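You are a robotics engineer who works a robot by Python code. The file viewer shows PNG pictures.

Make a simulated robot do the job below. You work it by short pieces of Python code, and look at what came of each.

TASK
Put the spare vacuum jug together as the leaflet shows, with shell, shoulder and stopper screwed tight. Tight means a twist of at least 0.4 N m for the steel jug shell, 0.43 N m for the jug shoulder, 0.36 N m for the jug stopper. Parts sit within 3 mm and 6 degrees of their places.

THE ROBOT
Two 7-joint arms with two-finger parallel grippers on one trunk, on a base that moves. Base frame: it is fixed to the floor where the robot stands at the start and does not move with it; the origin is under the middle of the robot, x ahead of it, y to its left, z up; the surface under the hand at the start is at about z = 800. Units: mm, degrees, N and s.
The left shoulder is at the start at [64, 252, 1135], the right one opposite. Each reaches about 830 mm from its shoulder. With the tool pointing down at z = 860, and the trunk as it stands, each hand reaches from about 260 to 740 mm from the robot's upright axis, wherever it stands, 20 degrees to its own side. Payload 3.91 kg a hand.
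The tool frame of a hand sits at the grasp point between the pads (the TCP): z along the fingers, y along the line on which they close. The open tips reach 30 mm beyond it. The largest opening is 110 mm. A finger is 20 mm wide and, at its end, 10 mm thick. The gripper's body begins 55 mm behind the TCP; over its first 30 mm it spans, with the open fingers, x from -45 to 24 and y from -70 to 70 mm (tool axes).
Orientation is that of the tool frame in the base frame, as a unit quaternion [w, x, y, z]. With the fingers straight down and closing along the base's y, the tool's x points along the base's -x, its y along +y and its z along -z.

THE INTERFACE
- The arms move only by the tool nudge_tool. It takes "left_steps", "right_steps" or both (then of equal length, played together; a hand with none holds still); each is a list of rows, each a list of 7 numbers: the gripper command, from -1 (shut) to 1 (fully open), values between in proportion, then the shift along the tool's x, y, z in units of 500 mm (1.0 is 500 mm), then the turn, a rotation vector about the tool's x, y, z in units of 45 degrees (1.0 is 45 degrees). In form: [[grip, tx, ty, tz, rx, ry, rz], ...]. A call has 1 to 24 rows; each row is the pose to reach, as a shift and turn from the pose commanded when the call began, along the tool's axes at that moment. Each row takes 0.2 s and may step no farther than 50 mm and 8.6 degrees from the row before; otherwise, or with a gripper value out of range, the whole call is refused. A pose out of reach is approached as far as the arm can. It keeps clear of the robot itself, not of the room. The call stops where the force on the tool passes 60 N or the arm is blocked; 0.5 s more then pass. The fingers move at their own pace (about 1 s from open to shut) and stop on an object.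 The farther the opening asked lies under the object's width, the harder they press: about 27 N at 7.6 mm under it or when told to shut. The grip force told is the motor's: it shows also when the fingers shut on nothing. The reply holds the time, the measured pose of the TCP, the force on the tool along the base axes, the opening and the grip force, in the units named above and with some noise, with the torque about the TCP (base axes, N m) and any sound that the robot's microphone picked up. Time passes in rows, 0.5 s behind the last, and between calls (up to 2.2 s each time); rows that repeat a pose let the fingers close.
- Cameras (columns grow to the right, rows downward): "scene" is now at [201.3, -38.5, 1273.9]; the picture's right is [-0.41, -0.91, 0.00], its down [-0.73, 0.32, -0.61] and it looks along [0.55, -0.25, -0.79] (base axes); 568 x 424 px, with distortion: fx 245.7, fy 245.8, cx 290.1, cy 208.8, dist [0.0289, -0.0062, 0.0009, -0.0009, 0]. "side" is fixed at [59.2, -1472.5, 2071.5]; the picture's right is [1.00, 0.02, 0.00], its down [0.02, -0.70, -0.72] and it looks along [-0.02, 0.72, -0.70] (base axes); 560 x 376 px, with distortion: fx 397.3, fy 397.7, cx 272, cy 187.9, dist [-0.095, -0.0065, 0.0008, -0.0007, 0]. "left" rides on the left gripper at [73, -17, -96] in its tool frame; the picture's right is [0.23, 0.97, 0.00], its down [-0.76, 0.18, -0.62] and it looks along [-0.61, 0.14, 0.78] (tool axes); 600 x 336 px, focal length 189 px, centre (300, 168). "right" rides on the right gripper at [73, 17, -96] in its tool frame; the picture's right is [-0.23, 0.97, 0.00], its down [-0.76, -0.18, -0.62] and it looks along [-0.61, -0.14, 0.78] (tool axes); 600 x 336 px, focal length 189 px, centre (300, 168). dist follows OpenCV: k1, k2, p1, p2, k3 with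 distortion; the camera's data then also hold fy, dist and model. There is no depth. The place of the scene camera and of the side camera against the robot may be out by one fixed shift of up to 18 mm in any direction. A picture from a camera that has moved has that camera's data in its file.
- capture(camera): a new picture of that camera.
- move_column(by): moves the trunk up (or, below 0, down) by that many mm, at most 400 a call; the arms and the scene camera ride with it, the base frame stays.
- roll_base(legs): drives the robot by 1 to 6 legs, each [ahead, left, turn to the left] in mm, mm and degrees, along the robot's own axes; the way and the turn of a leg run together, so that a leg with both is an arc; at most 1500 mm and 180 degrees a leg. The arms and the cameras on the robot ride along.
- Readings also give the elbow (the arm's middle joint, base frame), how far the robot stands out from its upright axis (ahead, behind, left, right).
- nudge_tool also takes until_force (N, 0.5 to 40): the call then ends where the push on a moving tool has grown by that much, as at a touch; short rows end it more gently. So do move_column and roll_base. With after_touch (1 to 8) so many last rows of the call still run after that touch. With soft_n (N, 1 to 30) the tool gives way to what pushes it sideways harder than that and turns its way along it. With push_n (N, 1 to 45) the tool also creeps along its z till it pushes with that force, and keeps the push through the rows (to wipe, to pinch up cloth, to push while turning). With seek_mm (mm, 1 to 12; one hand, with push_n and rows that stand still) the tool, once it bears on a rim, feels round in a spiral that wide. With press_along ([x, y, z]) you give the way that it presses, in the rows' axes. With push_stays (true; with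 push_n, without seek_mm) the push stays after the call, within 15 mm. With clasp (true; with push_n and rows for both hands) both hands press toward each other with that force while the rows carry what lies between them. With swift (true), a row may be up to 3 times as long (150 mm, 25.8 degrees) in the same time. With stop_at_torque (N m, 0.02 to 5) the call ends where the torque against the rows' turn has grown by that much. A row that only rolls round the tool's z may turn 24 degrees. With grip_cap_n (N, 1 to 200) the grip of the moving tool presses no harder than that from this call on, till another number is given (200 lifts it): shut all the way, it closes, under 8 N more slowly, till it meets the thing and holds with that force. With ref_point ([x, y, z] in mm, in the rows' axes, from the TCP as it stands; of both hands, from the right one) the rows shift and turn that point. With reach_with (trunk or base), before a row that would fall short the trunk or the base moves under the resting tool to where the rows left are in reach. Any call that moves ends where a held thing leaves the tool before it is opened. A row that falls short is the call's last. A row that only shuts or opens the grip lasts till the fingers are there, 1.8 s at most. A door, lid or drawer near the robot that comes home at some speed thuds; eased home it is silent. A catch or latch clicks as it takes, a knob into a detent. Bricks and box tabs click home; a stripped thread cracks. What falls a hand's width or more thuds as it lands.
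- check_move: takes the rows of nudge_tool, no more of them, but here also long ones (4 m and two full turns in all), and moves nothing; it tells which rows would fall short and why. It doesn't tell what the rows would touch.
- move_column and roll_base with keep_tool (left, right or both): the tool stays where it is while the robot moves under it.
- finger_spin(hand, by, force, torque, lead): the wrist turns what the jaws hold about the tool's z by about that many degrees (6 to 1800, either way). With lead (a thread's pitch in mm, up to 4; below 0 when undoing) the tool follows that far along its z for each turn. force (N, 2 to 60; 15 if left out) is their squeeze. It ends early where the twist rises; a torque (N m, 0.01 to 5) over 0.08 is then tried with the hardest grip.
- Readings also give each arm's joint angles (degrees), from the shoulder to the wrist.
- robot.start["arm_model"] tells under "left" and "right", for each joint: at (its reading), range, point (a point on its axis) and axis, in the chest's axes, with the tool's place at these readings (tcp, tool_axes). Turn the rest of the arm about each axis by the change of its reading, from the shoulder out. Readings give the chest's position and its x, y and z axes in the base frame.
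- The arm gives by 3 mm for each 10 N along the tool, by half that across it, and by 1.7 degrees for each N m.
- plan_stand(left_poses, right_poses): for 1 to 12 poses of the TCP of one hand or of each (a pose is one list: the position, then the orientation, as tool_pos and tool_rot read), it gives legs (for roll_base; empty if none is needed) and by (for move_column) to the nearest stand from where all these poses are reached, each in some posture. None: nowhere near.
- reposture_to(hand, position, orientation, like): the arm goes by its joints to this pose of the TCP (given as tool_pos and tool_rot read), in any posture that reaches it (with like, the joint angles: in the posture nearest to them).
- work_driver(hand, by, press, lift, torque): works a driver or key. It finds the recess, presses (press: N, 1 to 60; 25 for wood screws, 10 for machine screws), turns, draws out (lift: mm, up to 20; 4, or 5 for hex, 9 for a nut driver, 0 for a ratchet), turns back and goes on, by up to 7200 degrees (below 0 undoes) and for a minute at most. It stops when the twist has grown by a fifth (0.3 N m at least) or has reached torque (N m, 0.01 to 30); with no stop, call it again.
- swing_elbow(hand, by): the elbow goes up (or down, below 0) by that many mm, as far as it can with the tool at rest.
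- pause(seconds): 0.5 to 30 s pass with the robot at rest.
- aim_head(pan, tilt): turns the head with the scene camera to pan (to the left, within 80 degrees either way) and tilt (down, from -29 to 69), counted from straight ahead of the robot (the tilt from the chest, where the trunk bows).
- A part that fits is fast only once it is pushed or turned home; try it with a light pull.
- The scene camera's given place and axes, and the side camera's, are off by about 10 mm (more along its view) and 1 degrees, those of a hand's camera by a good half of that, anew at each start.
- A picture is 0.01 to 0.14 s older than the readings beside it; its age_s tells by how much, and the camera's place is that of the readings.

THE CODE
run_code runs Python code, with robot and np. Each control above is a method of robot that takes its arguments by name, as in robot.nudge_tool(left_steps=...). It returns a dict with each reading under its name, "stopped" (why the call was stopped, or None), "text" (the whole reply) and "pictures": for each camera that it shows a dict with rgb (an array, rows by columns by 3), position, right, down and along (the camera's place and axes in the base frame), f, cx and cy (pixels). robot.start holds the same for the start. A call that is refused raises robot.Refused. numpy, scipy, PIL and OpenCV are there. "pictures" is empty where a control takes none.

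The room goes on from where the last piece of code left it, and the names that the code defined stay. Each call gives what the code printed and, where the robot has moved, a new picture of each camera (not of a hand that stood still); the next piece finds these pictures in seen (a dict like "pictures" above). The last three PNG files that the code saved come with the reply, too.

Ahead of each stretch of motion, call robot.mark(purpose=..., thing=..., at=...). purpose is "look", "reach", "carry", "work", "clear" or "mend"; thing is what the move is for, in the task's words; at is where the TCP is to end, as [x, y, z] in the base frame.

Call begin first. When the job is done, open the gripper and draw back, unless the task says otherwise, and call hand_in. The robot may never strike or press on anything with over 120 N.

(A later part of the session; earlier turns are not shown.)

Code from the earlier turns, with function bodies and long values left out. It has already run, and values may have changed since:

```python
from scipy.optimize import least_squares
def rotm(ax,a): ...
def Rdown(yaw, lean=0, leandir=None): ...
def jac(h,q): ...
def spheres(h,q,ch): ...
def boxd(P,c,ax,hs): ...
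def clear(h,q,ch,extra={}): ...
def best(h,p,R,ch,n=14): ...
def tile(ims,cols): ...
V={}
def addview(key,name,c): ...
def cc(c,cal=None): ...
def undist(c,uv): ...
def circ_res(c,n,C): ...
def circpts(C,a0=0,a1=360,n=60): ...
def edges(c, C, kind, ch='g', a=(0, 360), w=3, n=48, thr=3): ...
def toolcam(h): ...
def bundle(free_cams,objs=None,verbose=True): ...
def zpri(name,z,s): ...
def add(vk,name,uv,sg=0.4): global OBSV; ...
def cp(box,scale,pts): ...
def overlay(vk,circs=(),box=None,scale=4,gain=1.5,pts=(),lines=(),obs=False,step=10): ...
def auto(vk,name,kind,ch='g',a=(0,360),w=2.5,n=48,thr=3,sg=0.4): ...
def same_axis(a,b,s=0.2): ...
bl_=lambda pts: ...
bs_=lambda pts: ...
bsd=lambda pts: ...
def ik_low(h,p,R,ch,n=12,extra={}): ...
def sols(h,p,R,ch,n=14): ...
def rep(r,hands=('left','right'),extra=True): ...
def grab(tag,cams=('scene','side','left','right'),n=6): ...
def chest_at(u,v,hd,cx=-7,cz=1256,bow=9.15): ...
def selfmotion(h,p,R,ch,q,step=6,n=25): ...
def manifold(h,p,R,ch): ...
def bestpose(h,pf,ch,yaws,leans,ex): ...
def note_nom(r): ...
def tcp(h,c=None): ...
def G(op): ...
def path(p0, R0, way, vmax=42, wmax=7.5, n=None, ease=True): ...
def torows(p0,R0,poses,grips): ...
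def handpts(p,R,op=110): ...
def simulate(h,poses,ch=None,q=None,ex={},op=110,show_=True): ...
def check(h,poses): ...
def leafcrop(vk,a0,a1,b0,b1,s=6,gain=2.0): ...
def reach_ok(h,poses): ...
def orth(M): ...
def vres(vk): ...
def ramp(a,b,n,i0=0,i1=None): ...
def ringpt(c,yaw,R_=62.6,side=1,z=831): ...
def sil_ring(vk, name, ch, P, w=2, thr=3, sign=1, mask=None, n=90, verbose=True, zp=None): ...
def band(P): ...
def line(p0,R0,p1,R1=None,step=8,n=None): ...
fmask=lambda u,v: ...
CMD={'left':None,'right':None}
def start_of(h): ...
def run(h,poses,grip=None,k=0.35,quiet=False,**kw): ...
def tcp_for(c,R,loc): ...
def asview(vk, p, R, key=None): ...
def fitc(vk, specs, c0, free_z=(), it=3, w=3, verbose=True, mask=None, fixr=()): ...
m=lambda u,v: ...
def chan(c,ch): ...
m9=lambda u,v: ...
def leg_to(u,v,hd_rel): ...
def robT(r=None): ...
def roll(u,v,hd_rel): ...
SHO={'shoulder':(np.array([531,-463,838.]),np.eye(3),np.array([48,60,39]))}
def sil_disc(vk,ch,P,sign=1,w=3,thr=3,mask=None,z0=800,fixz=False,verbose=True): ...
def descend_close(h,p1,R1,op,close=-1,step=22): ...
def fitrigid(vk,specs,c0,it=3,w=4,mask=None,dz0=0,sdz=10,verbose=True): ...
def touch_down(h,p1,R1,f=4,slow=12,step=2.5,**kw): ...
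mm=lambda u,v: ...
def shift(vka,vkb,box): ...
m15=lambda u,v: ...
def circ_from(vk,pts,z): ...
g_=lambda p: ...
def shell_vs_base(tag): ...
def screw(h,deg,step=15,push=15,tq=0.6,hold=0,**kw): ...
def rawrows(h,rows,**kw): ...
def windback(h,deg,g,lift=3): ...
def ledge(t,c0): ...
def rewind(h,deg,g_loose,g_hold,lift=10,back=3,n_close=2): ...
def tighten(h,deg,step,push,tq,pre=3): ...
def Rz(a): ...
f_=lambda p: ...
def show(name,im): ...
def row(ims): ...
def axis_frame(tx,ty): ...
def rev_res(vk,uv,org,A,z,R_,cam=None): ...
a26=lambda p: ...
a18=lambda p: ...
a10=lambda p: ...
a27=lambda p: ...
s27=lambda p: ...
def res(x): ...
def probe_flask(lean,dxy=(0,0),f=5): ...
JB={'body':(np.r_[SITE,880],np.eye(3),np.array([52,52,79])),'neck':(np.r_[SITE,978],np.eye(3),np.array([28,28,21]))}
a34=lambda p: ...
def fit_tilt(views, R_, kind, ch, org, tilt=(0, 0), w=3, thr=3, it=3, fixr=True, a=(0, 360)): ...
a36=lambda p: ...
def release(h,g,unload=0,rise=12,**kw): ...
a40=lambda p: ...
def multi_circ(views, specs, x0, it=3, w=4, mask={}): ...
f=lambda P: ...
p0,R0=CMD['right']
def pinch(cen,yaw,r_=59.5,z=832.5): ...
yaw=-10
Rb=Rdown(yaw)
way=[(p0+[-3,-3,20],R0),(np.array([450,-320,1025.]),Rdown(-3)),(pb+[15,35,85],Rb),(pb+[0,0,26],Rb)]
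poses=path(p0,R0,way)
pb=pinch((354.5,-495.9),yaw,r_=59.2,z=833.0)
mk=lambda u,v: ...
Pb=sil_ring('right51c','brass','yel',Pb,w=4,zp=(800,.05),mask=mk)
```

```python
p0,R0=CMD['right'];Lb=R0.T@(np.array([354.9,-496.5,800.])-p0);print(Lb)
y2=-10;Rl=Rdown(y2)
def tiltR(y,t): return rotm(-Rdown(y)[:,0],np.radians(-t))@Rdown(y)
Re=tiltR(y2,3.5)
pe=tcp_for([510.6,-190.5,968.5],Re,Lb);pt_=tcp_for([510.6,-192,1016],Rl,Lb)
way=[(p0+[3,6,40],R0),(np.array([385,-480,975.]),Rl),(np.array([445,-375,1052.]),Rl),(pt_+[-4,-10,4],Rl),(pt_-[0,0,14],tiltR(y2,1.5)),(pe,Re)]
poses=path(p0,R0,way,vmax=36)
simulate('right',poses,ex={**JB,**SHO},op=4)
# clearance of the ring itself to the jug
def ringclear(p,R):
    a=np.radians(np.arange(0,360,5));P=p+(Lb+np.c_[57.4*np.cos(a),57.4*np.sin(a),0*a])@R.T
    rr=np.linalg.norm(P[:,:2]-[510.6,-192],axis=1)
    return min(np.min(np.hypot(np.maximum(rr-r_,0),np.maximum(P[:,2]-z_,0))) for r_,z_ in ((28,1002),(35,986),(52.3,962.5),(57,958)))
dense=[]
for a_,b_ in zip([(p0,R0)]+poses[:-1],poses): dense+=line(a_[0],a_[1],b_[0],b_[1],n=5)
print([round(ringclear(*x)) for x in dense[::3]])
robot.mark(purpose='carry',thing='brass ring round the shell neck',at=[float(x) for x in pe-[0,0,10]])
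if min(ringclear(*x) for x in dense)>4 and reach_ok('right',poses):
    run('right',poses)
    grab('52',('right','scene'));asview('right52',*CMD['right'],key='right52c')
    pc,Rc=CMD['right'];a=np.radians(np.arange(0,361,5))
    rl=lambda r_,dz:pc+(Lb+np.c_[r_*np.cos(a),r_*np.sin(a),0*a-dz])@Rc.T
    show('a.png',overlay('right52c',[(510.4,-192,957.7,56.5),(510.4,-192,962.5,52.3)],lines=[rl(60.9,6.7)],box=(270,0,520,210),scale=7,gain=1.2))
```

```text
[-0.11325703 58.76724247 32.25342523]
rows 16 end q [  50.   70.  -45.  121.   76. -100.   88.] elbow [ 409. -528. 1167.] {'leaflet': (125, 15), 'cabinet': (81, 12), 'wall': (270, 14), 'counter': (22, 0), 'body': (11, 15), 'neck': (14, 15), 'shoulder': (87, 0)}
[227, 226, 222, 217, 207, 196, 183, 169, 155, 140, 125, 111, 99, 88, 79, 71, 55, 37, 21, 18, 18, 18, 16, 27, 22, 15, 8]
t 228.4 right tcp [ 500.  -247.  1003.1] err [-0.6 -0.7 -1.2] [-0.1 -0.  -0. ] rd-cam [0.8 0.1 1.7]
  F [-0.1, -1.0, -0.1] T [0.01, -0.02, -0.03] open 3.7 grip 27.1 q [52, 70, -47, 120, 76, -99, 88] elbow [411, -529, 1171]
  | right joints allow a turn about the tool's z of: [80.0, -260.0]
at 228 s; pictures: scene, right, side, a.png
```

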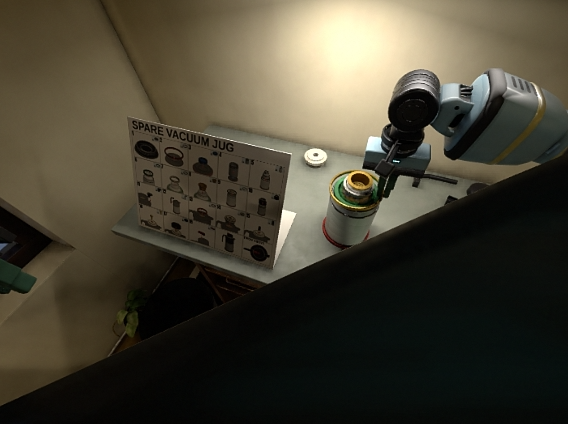

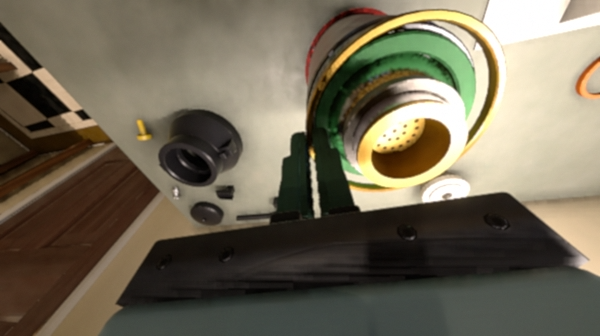

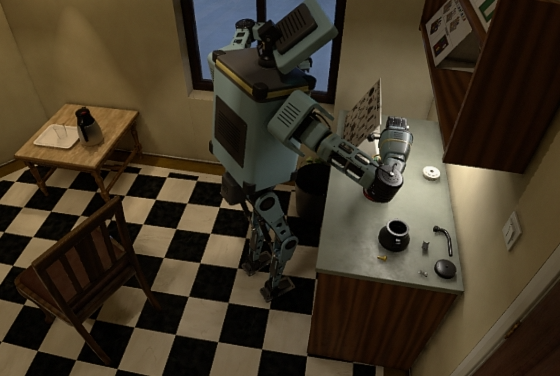

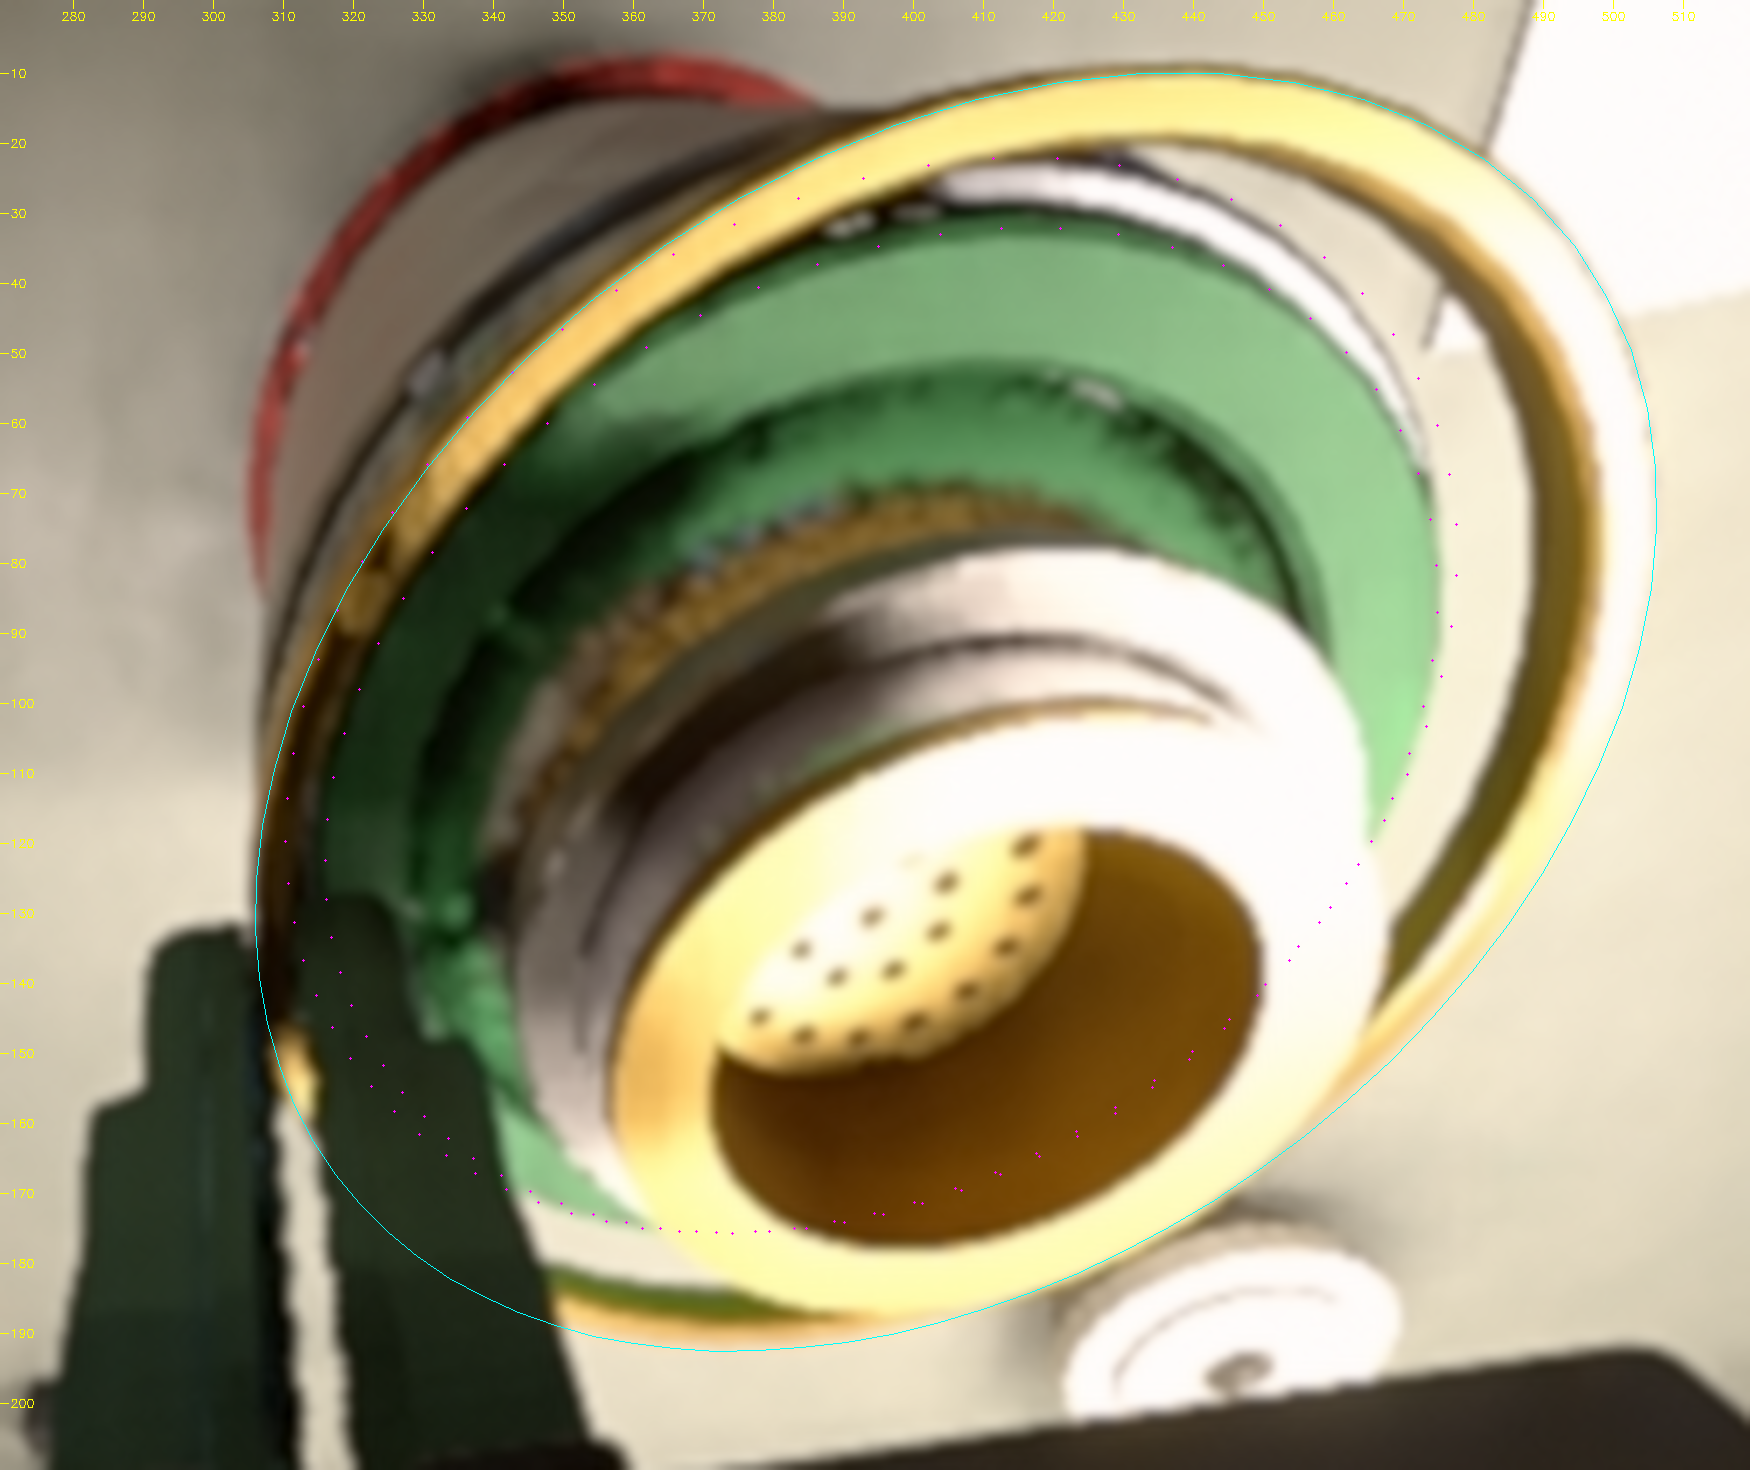

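```python
mk=lambda u,v: not(u<345 and v>105) and not (u>440 and v>115) and v<125
g=fitrigid('right52c',[[962.5,52.3,'-','green',(60,300),3]],[510.4,-192],sdz=1.,mask=mk)
g2=fitrigid('right52c',[[957.7,55.05,'ridge','g',(125,175),1],[962.5,52.3,'-','green',(60,300),3]],[510.4,-192],sdz=1.,mask=mk)
g3=fitrigid('right52c',[[1002,19.72,'+','R',(0,150),3]],[510.4,-192],sdz=1.5)
print('ring centre',(pc+Rc@Lb).round(2))
print(shift('right51','right52',(380,5,510,60)),shift('right51','right52',(350,178,380,195)))
show('a.png',overlay('scene52',box=(320,150,410,230),scale=12,gain=1.3))
```

```text
right52c centre [ 509.92 -191.87] dz -0.18 n [38] mean res [-0.12] rms 0.76
right52c centre [ 510.63 -193.  ] dz 1.45 n [50, 25] mean res [-0.11, 0.46] rms 0.86
right52c centre [ 509.36 -192.75] dz 0.42 n [60] mean res [0.01] rms 0.1
ring centre [ 510.4  -190.78  968.05]
[ 0.13 -0.02] [0.27 0.68]
at 228 s; pictures: a.png
```

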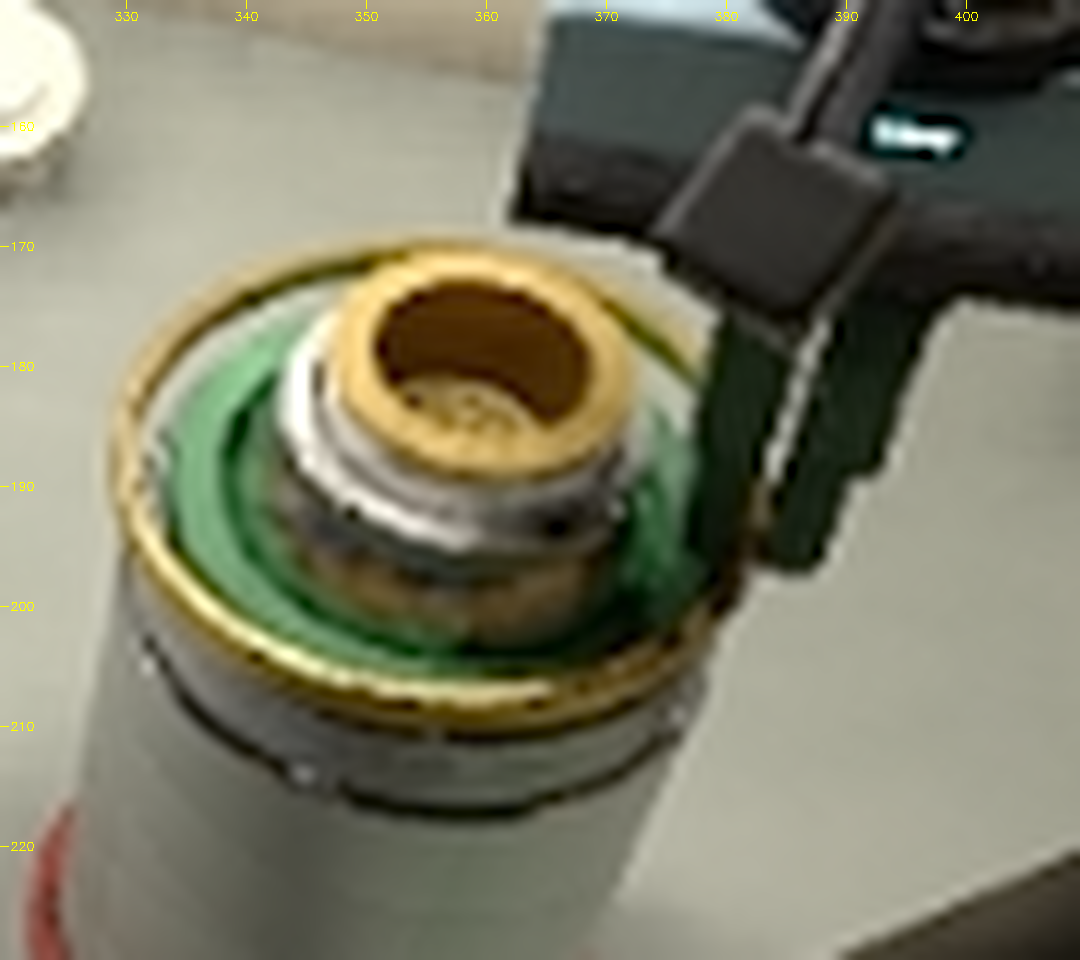

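```python
Re=tiltR(y2,5.0)
pe=tcp_for([510.3,-191.0,954.5],Re,Lb);print(pe)
poses=line(pc,Rc,pe,Re,n=6)
r=run('right',poses,until_force=2.5)
grab('53',('right','scene'));asview('right53',*CMD['right'],key='right53c')
pc,Rc=CMD['right'];print('ring centre',(pc+Rc@Lb).round(2))
show('a.png',overlay('right53c',[(510.1,-192.4,957.7,56.5),(510.1,-192.4,962.5,52.3)],lines=[rl(60.9,6.7)],box=(270,0,520,210),scale=7,gain=1.2))
show('b.png',overlay('scene53',box=(320,150,410,230),scale=12,gain=1.3))
```

```text
[ 500.51060887 -245.86617469  991.75259388]
t 230.1 right tcp [ 500.7 -247.1  997.5] err [ 0.1 -1.3  5.7] [ 0.7 -0.1 -0.1] rd-cam [1.4 1.3 0.9]
  F [-0.3, -0.1, -0.2] T [-0.06, -0.01, 0.0] open 3.7 grip 26.7 q [53, 70, -49, 120, 76, -99, 88] elbow [412, -525, 1172]
  | right joints allow a turn about the tool's z of: [80.0, -260.0]
  | stopped in row 6 (right hand): the force on the tool changed by as much as was asked; the commanded pose now lies on the row's line, as far along as the tool got
ring centre [ 510.35 -190.89  960.93]
at 230 s; pictures: scene, right, side, a.png, b.png
```

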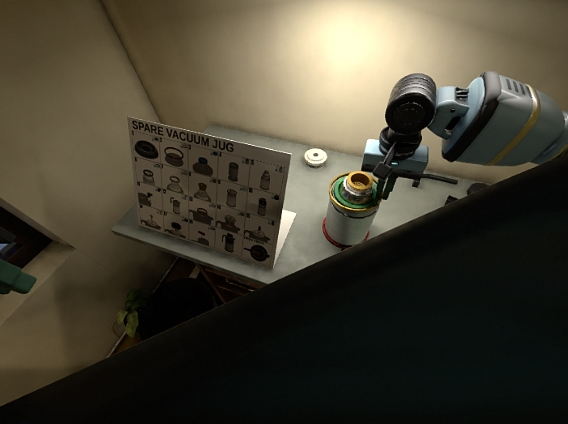

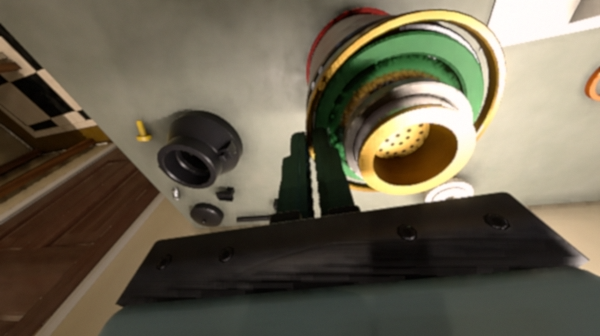

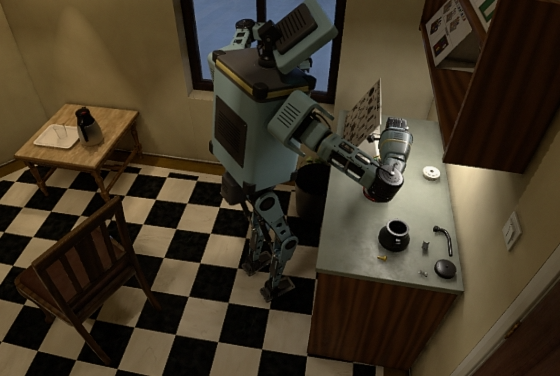

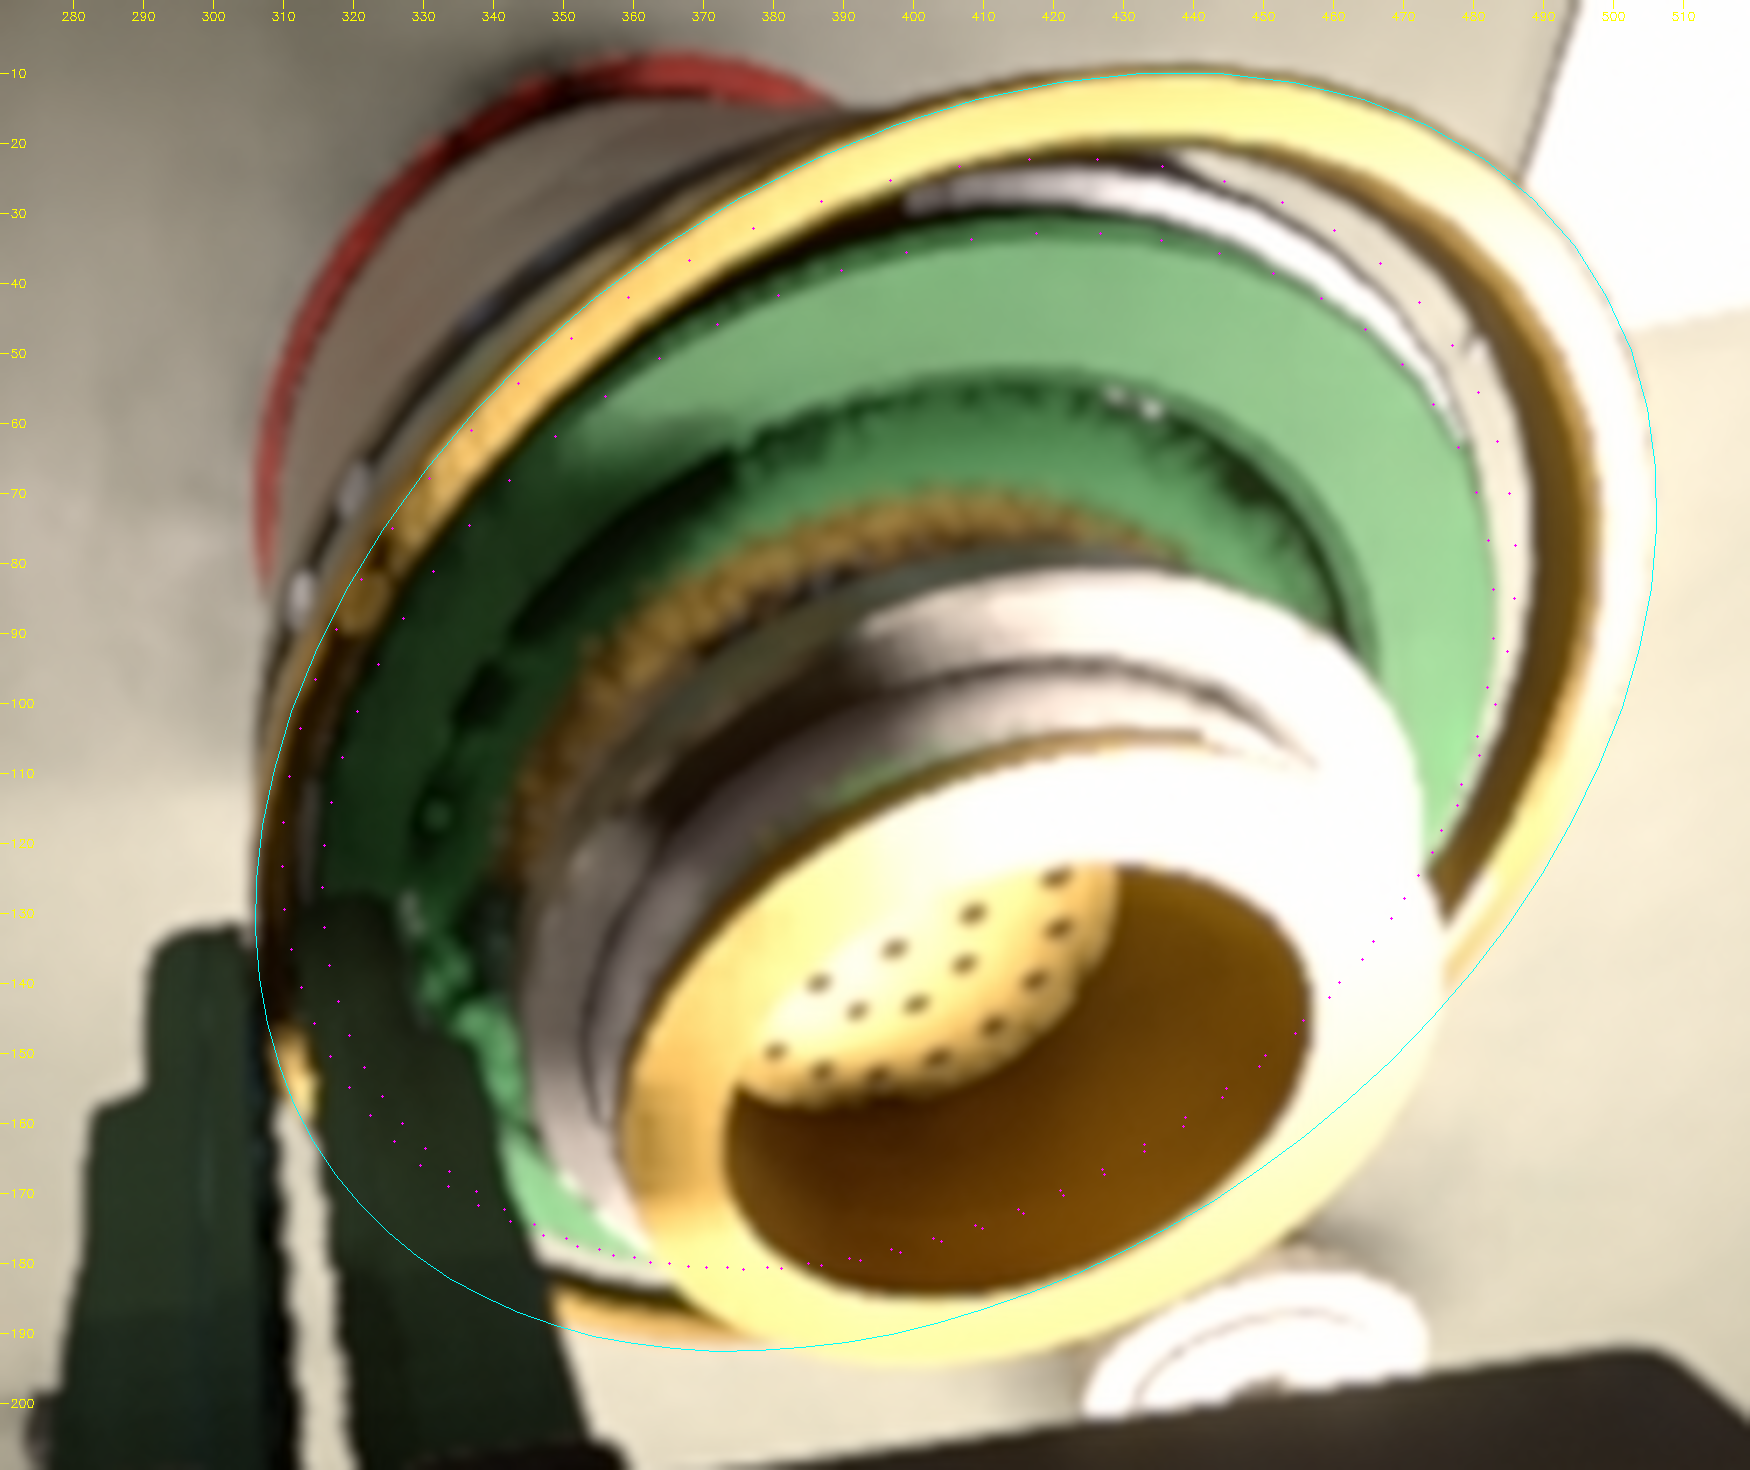

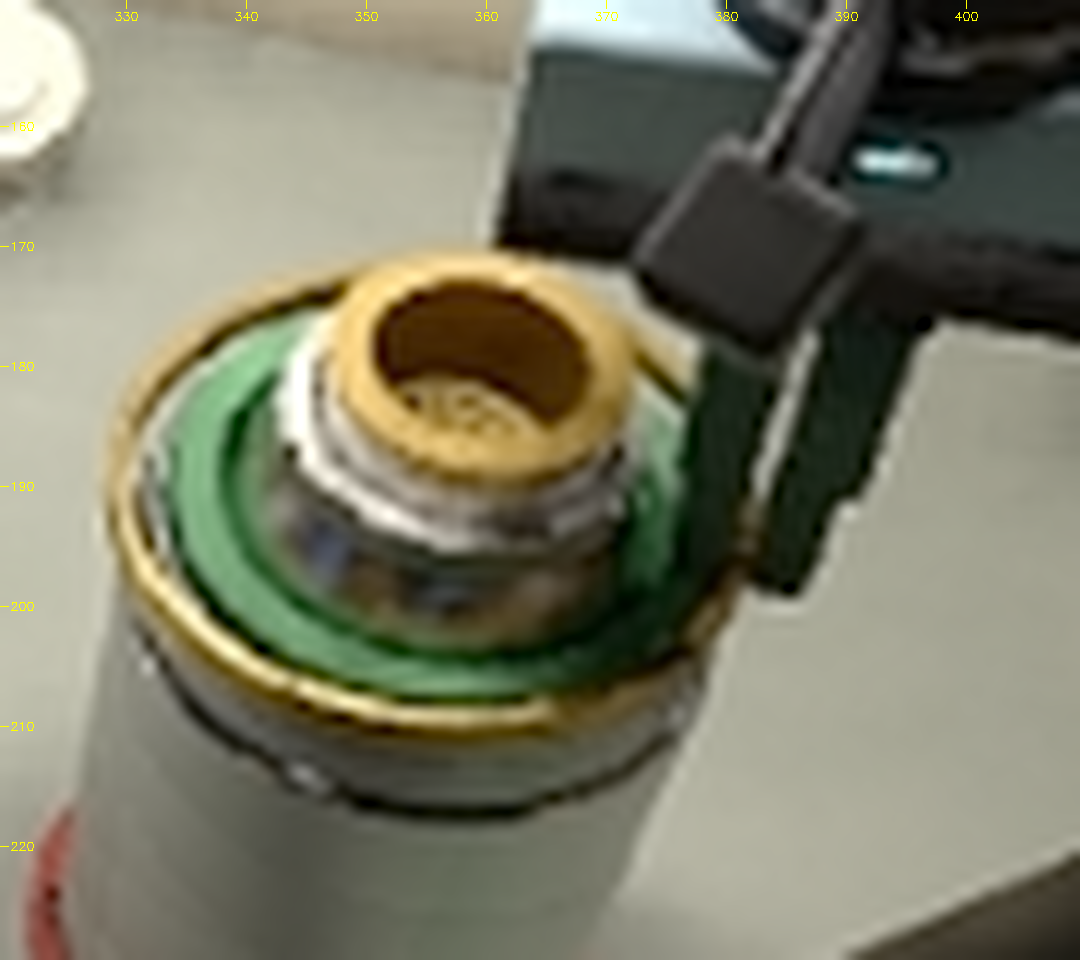

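```python
mk=lambda u,v: not(u<350 and v>60) and v<118
for vk in ('right52c','right53c'):
    g=fitrigid(vk,[[962.5,52.3,'-','green',(30,170),3]],[510.1,-192.4],sdz=3.,mask=mk)
    g3=fitrigid(vk,[[1002.4,19.72,'+','R',(0,150),3]],[510.4,-192],sdz=3)
print((pc+(Lb+np.array([0,57.4,0]))@Rc.T).round(1))
show('a.png',row([overlay('right53c',[(510.1,-192.4,957.7,56.5)],lines=[rl(57.4,0)],box=(400,10,510,130),scale=9,gain=1.0),overlay('right53c',[(510.1,-192.4,957.7,56.5)],lines=[rl(57.4,0)],box=(295,60,390,195),scale=9,gain=2.5)]))
```

```text
right52c centre [ 508.06 -195.25] dz 5.39 n [41] mean res [-0.01] rms 0.44
right52c centre [ 509.11 -192.91] dz 0.31 n [60] mean res [-0.0] rms 0.09
right53c centre [ 507.29 -196.01] dz 5.77 n [40] mean res [-0.0] rms 0.42
right53c centre [ 508.29 -193.09] dz 0.25 n [60] mean res [-0.0] rms 0.09
[ 520.3 -134.5  956.6]
at 230 s; pictures: a.png
```

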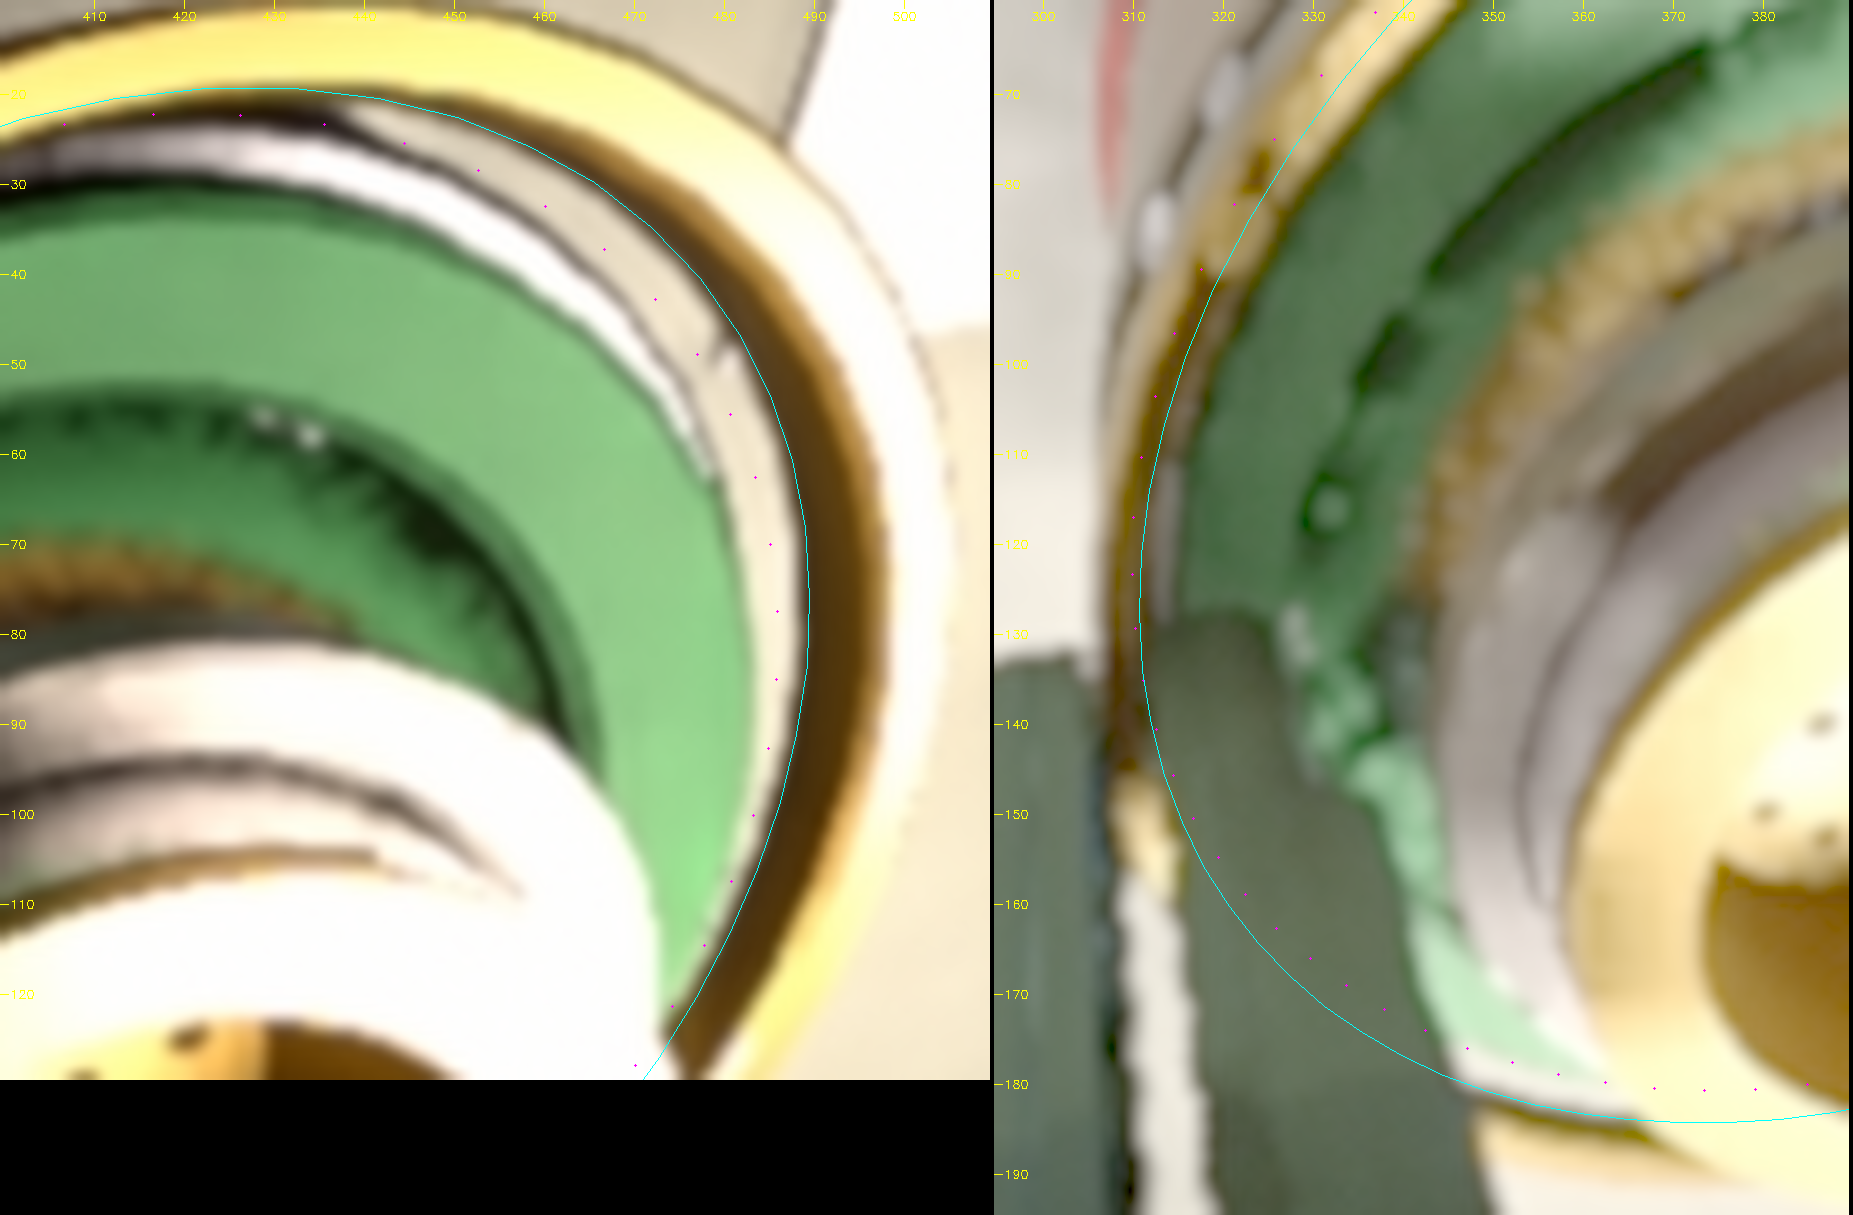

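```python
def jointfit(views,specs,mask={},it=3,prior=None,verbose=True):
    # views: {vk:(cx,cy)}; specs: [name,z,r,kind,ch,{vk:(a0,a1)},thr,eccentric]; per view free centre and dz, shared z,r
    names=list(views);x=np.r_[np.concatenate([[*views[k],0] for k in names]),np.concatenate([[s[1],s[2],0,0] for s in specs])];x0=x.copy();nv=3*len(names)
    def C(y,i,j): return [y[3*i]+y[nv+4*j+2],y[3*i+1]+y[nv+4*j+3],y[nv+4*j]+y[3*i+2],y[nv+4*j+1]]
    for k in range(it):
        D=[]
        for i,vk in enumerate(names):
            c=cc(V[vk])
            for j,s in enumerate(specs):
                for a in s[5].get(vk,[]):
                    uv=edges(c,C(x,i,j),s[3],s[4],a=a,w=3 if k==0 else 1.8,n=max(8,int((a[1]-a[0])/4)),thr=s[6])
                    if len(uv): D.append((i,j,c,undist(c,uv)))
        sd=np.r_[np.tile([50,50,.8],len(names)),np.concatenate([[50,50,s[7],s[7]] for s in specs])]/.3
        rr=lambda y:[circ_res(c,d,C(y,i,j)) for i,j,c,d in D]
        s_=least_squares(lambda y:np.concatenate(rr(y)+[(y-x0)/sd]),x,loss='soft_l1',f_scale=.3);x=s_.x
    if verbose:
        for i,vk in enumerate(names): print(vk,x[3*i:3*i+3].round(2))
        for j,s in enumerate(specs): print(s[0],x[nv+4*j:nv+4*j+4].round(2))
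        print([(names[i][5:],specs[j][0],len(d),round(float(np.sqrt(np.mean(r_**2))),2)) for (i,j,c,d),r_ in zip(D,rr(x))])
    return x
vs={k:(510.2,-192.3) for k in ['right43c','right46c','right48c','right52c','right53c']}
side=[(85,135),(215,285)]
specs=[['rim',957.7,55.05,'ridge','g',{'right43c':[(110,165),(240,300)],'right46c':[(100,160),(205,275)],'right48c':[(95,150),(205,270)],'right52c':[(112,160)],'right53c':[(112,160)]},1,.001],
 ['gout',962.5,52.3,'-','green',{'right43c':[(110,150),(260,300)],'right46c':[(60,130),(250,320)],'right48c':[(70,125),(245,300)],'right52c':[(65,150),(-35,-15)],'right53c':[(65,150),(-35,-15)]},3,.3],
 ['str',1002.4,19.72,'+','R',{'right48c':[(-40,45)],'right52c':[(-100,120)],'right53c':[(-100,120)]},3,1.0]]
x=jointfit(vs,specs)
```

```text
right43c [ 5.1073e+02 -1.9235e+02 -3.7000e-01]
right46c [ 5.1110e+02 -1.9282e+02  4.3000e-01]
right48c [ 5.1141e+02 -1.9331e+02 -2.7000e-01]
right52c [ 5.1072e+02 -1.9275e+02  2.4000e-01]
right53c [ 5.1027e+02 -1.9284e+02 -2.0000e-02]
rim [956.92  55.14  -0.    -0.  ]
gout [ 9.6241e+02  5.2680e+01 -0.0000e+00  3.7000e-01]
str [9.9964e+02 2.0680e+01 5.7000e-01 4.3000e-01]
[('43c', 'rim', 12, 0.29), ('43c', 'rim', 14, 0.2), ('43c', 'gout', 10, 0.43), ('43c', 'gout', 10, 0.19), ('46c', 'rim', 15, 0.17), ('46c', 'rim', 17, 0.15), ('46c', 'gout', 17, 0.31), ('46c', 'gout', 17, 0.31), ('48c', 'rim', 13, 0.2), ('48c', 'rim', 16, 0.15), ('48c', 'gout', 13, 0.21), ('48c', 'gout', 13, 0.3), ('48c', 'str', 21, 0.16), ('52c', 'rim', 12, 0.57), ('52c', 'gout', 19, 0.59), ('52c', 'gout', 3, 0.14), ('52c', 'str', 55, 0.13), ('53c', 'rim', 12, 0.53), ('53c', 'gout', 19, 0.5), ('53c', 'gout', 3, 0.71), ('53c', 'str', 55, 0.13)]
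at 230 s; pictures: none, as the robot has not moved
```

```python
Re=tiltR(y2,6.5);far=np.array([np.sin(np.radians(10)),np.cos(np.radians(10)),0])
tip0=pc+Rc@np.array([0,0,32.25])
p1=tcp_for(tip0+[0.15,0,0.2],Re,np.array([0,0,32.25]));c1=p1+Re@Lb
back=(c1[:2]-[510.3,-192.8])@far[:2]+1.1;print(c1,back)
poses=line(pc,Rc,p1,Re,n=2)+line(p1,Re,p1-far*back,n=3)
r=run('right',poses,until_force=1.8)
grab('54',('right','scene'));asview('right54',*CMD['right'],key='right54c')
pc,Rc=CMD['right'];print('ring centre',(pc+Rc@Lb).round(2))
vs['right54c']=(510.3,-192.8)
for s in specs: s[5]['right54c']=s[5]['right53c']
x=jointfit(vs,specs)
show('a.png',overlay('right54c',[(x[15],x[16],957,56.3)],lines=[rl(60.9,6.7)],box=(270,0,520,210),scale=7,gain=1.2))
show('b.png',overlay('scene54',box=(320,150,410,230),scale=12,gain=1.3))
```

```text
[ 510.45363829 -191.0982535   958.88912585] 2.8025721588491432
t 231.0 right tcp [ 501.1 -245.3  998.3] err [0.8 2.5 0.7] [ 0.9 -0.  -0. ] rd-cam [-0.1  0.7 -0.2]
  F [0.5, -0.5, 0.9] T [-0.03, 0.0, -0.01] open 3.7 grip 27.4 q [53, 69, -49, 119, 76, -101, 88] elbow [415, -521, 1165]
  | right joints allow a turn about the tool's z of: [90.0, -260.0]
  | stopped in row 2 (right hand): the force on the tool changed by as much as was asked; the commanded pose now lies on the row's line, as far along as the tool got
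ring centre [ 510.42 -191.01  959.65]
right43c [ 5.1028e+02 -1.9251e+02 -4.9000e-01]
right46c [ 5.1061e+02 -1.9287e+02  4.2000e-01]
right48c [ 5.1103e+02 -1.9329e+02 -2.1000e-01]
right52c [ 5.1024e+02 -1.9303e+02  2.7000e-01]
right53c [ 5.0978e+02 -1.9312e+02 -1.0000e-02]
right54c [ 5.0997e+02 -1.9359e+02  1.0000e-02]
rim [957.87  54.84  -0.    -0.  ]
gout [9.634e+02 5.237e+01 1.000e-02 3.700e-01]
str [1.00005e+03 2.05800e+01 6.80000e-01 5.60000e-01]
[('43c', 'rim', 12, 0.26), ('43c', 'rim', 14, 0.19), ('43c', 'gout', 10, 0.45), ('43c', 'gout', 10, 0.18), ('46c', 'rim', 15, 0.16), ('46c', 'rim', 17, 0.14), ('46c', 'gout', 17, 0.31), ('46c', 'gout', 17, 0.28), ('48c', 'rim', 13, 0.18), ('48c', 'rim', 16, 0.15), ('48c', 'gout', 13, 0.24), ('48c', 'gout', 13, 0.34), ('48c', 'str', 21, 0.22), ('52c', 'rim', 12, 0.57), ('52c', 'gout', 18, 0.47), ('52c', 'gout', 4, 0.81), ('52c', 'str', 55, 0.13), ('53c', 'rim', 12, 0.51), ('53c', 'gout', 19, 0.52), ('53c', 'gout', 3, 0.52), ('53c', 'str', 55, 0.12), ('54c', 'rim', 12, 0.6), ('54c', 'gout', 20, 0.63), ('54c', 'gout', 2, 0.29), ('54c', 'str', 55, 0.12)]
at 231 s; pictures: scene, side, a.png, b.png
```

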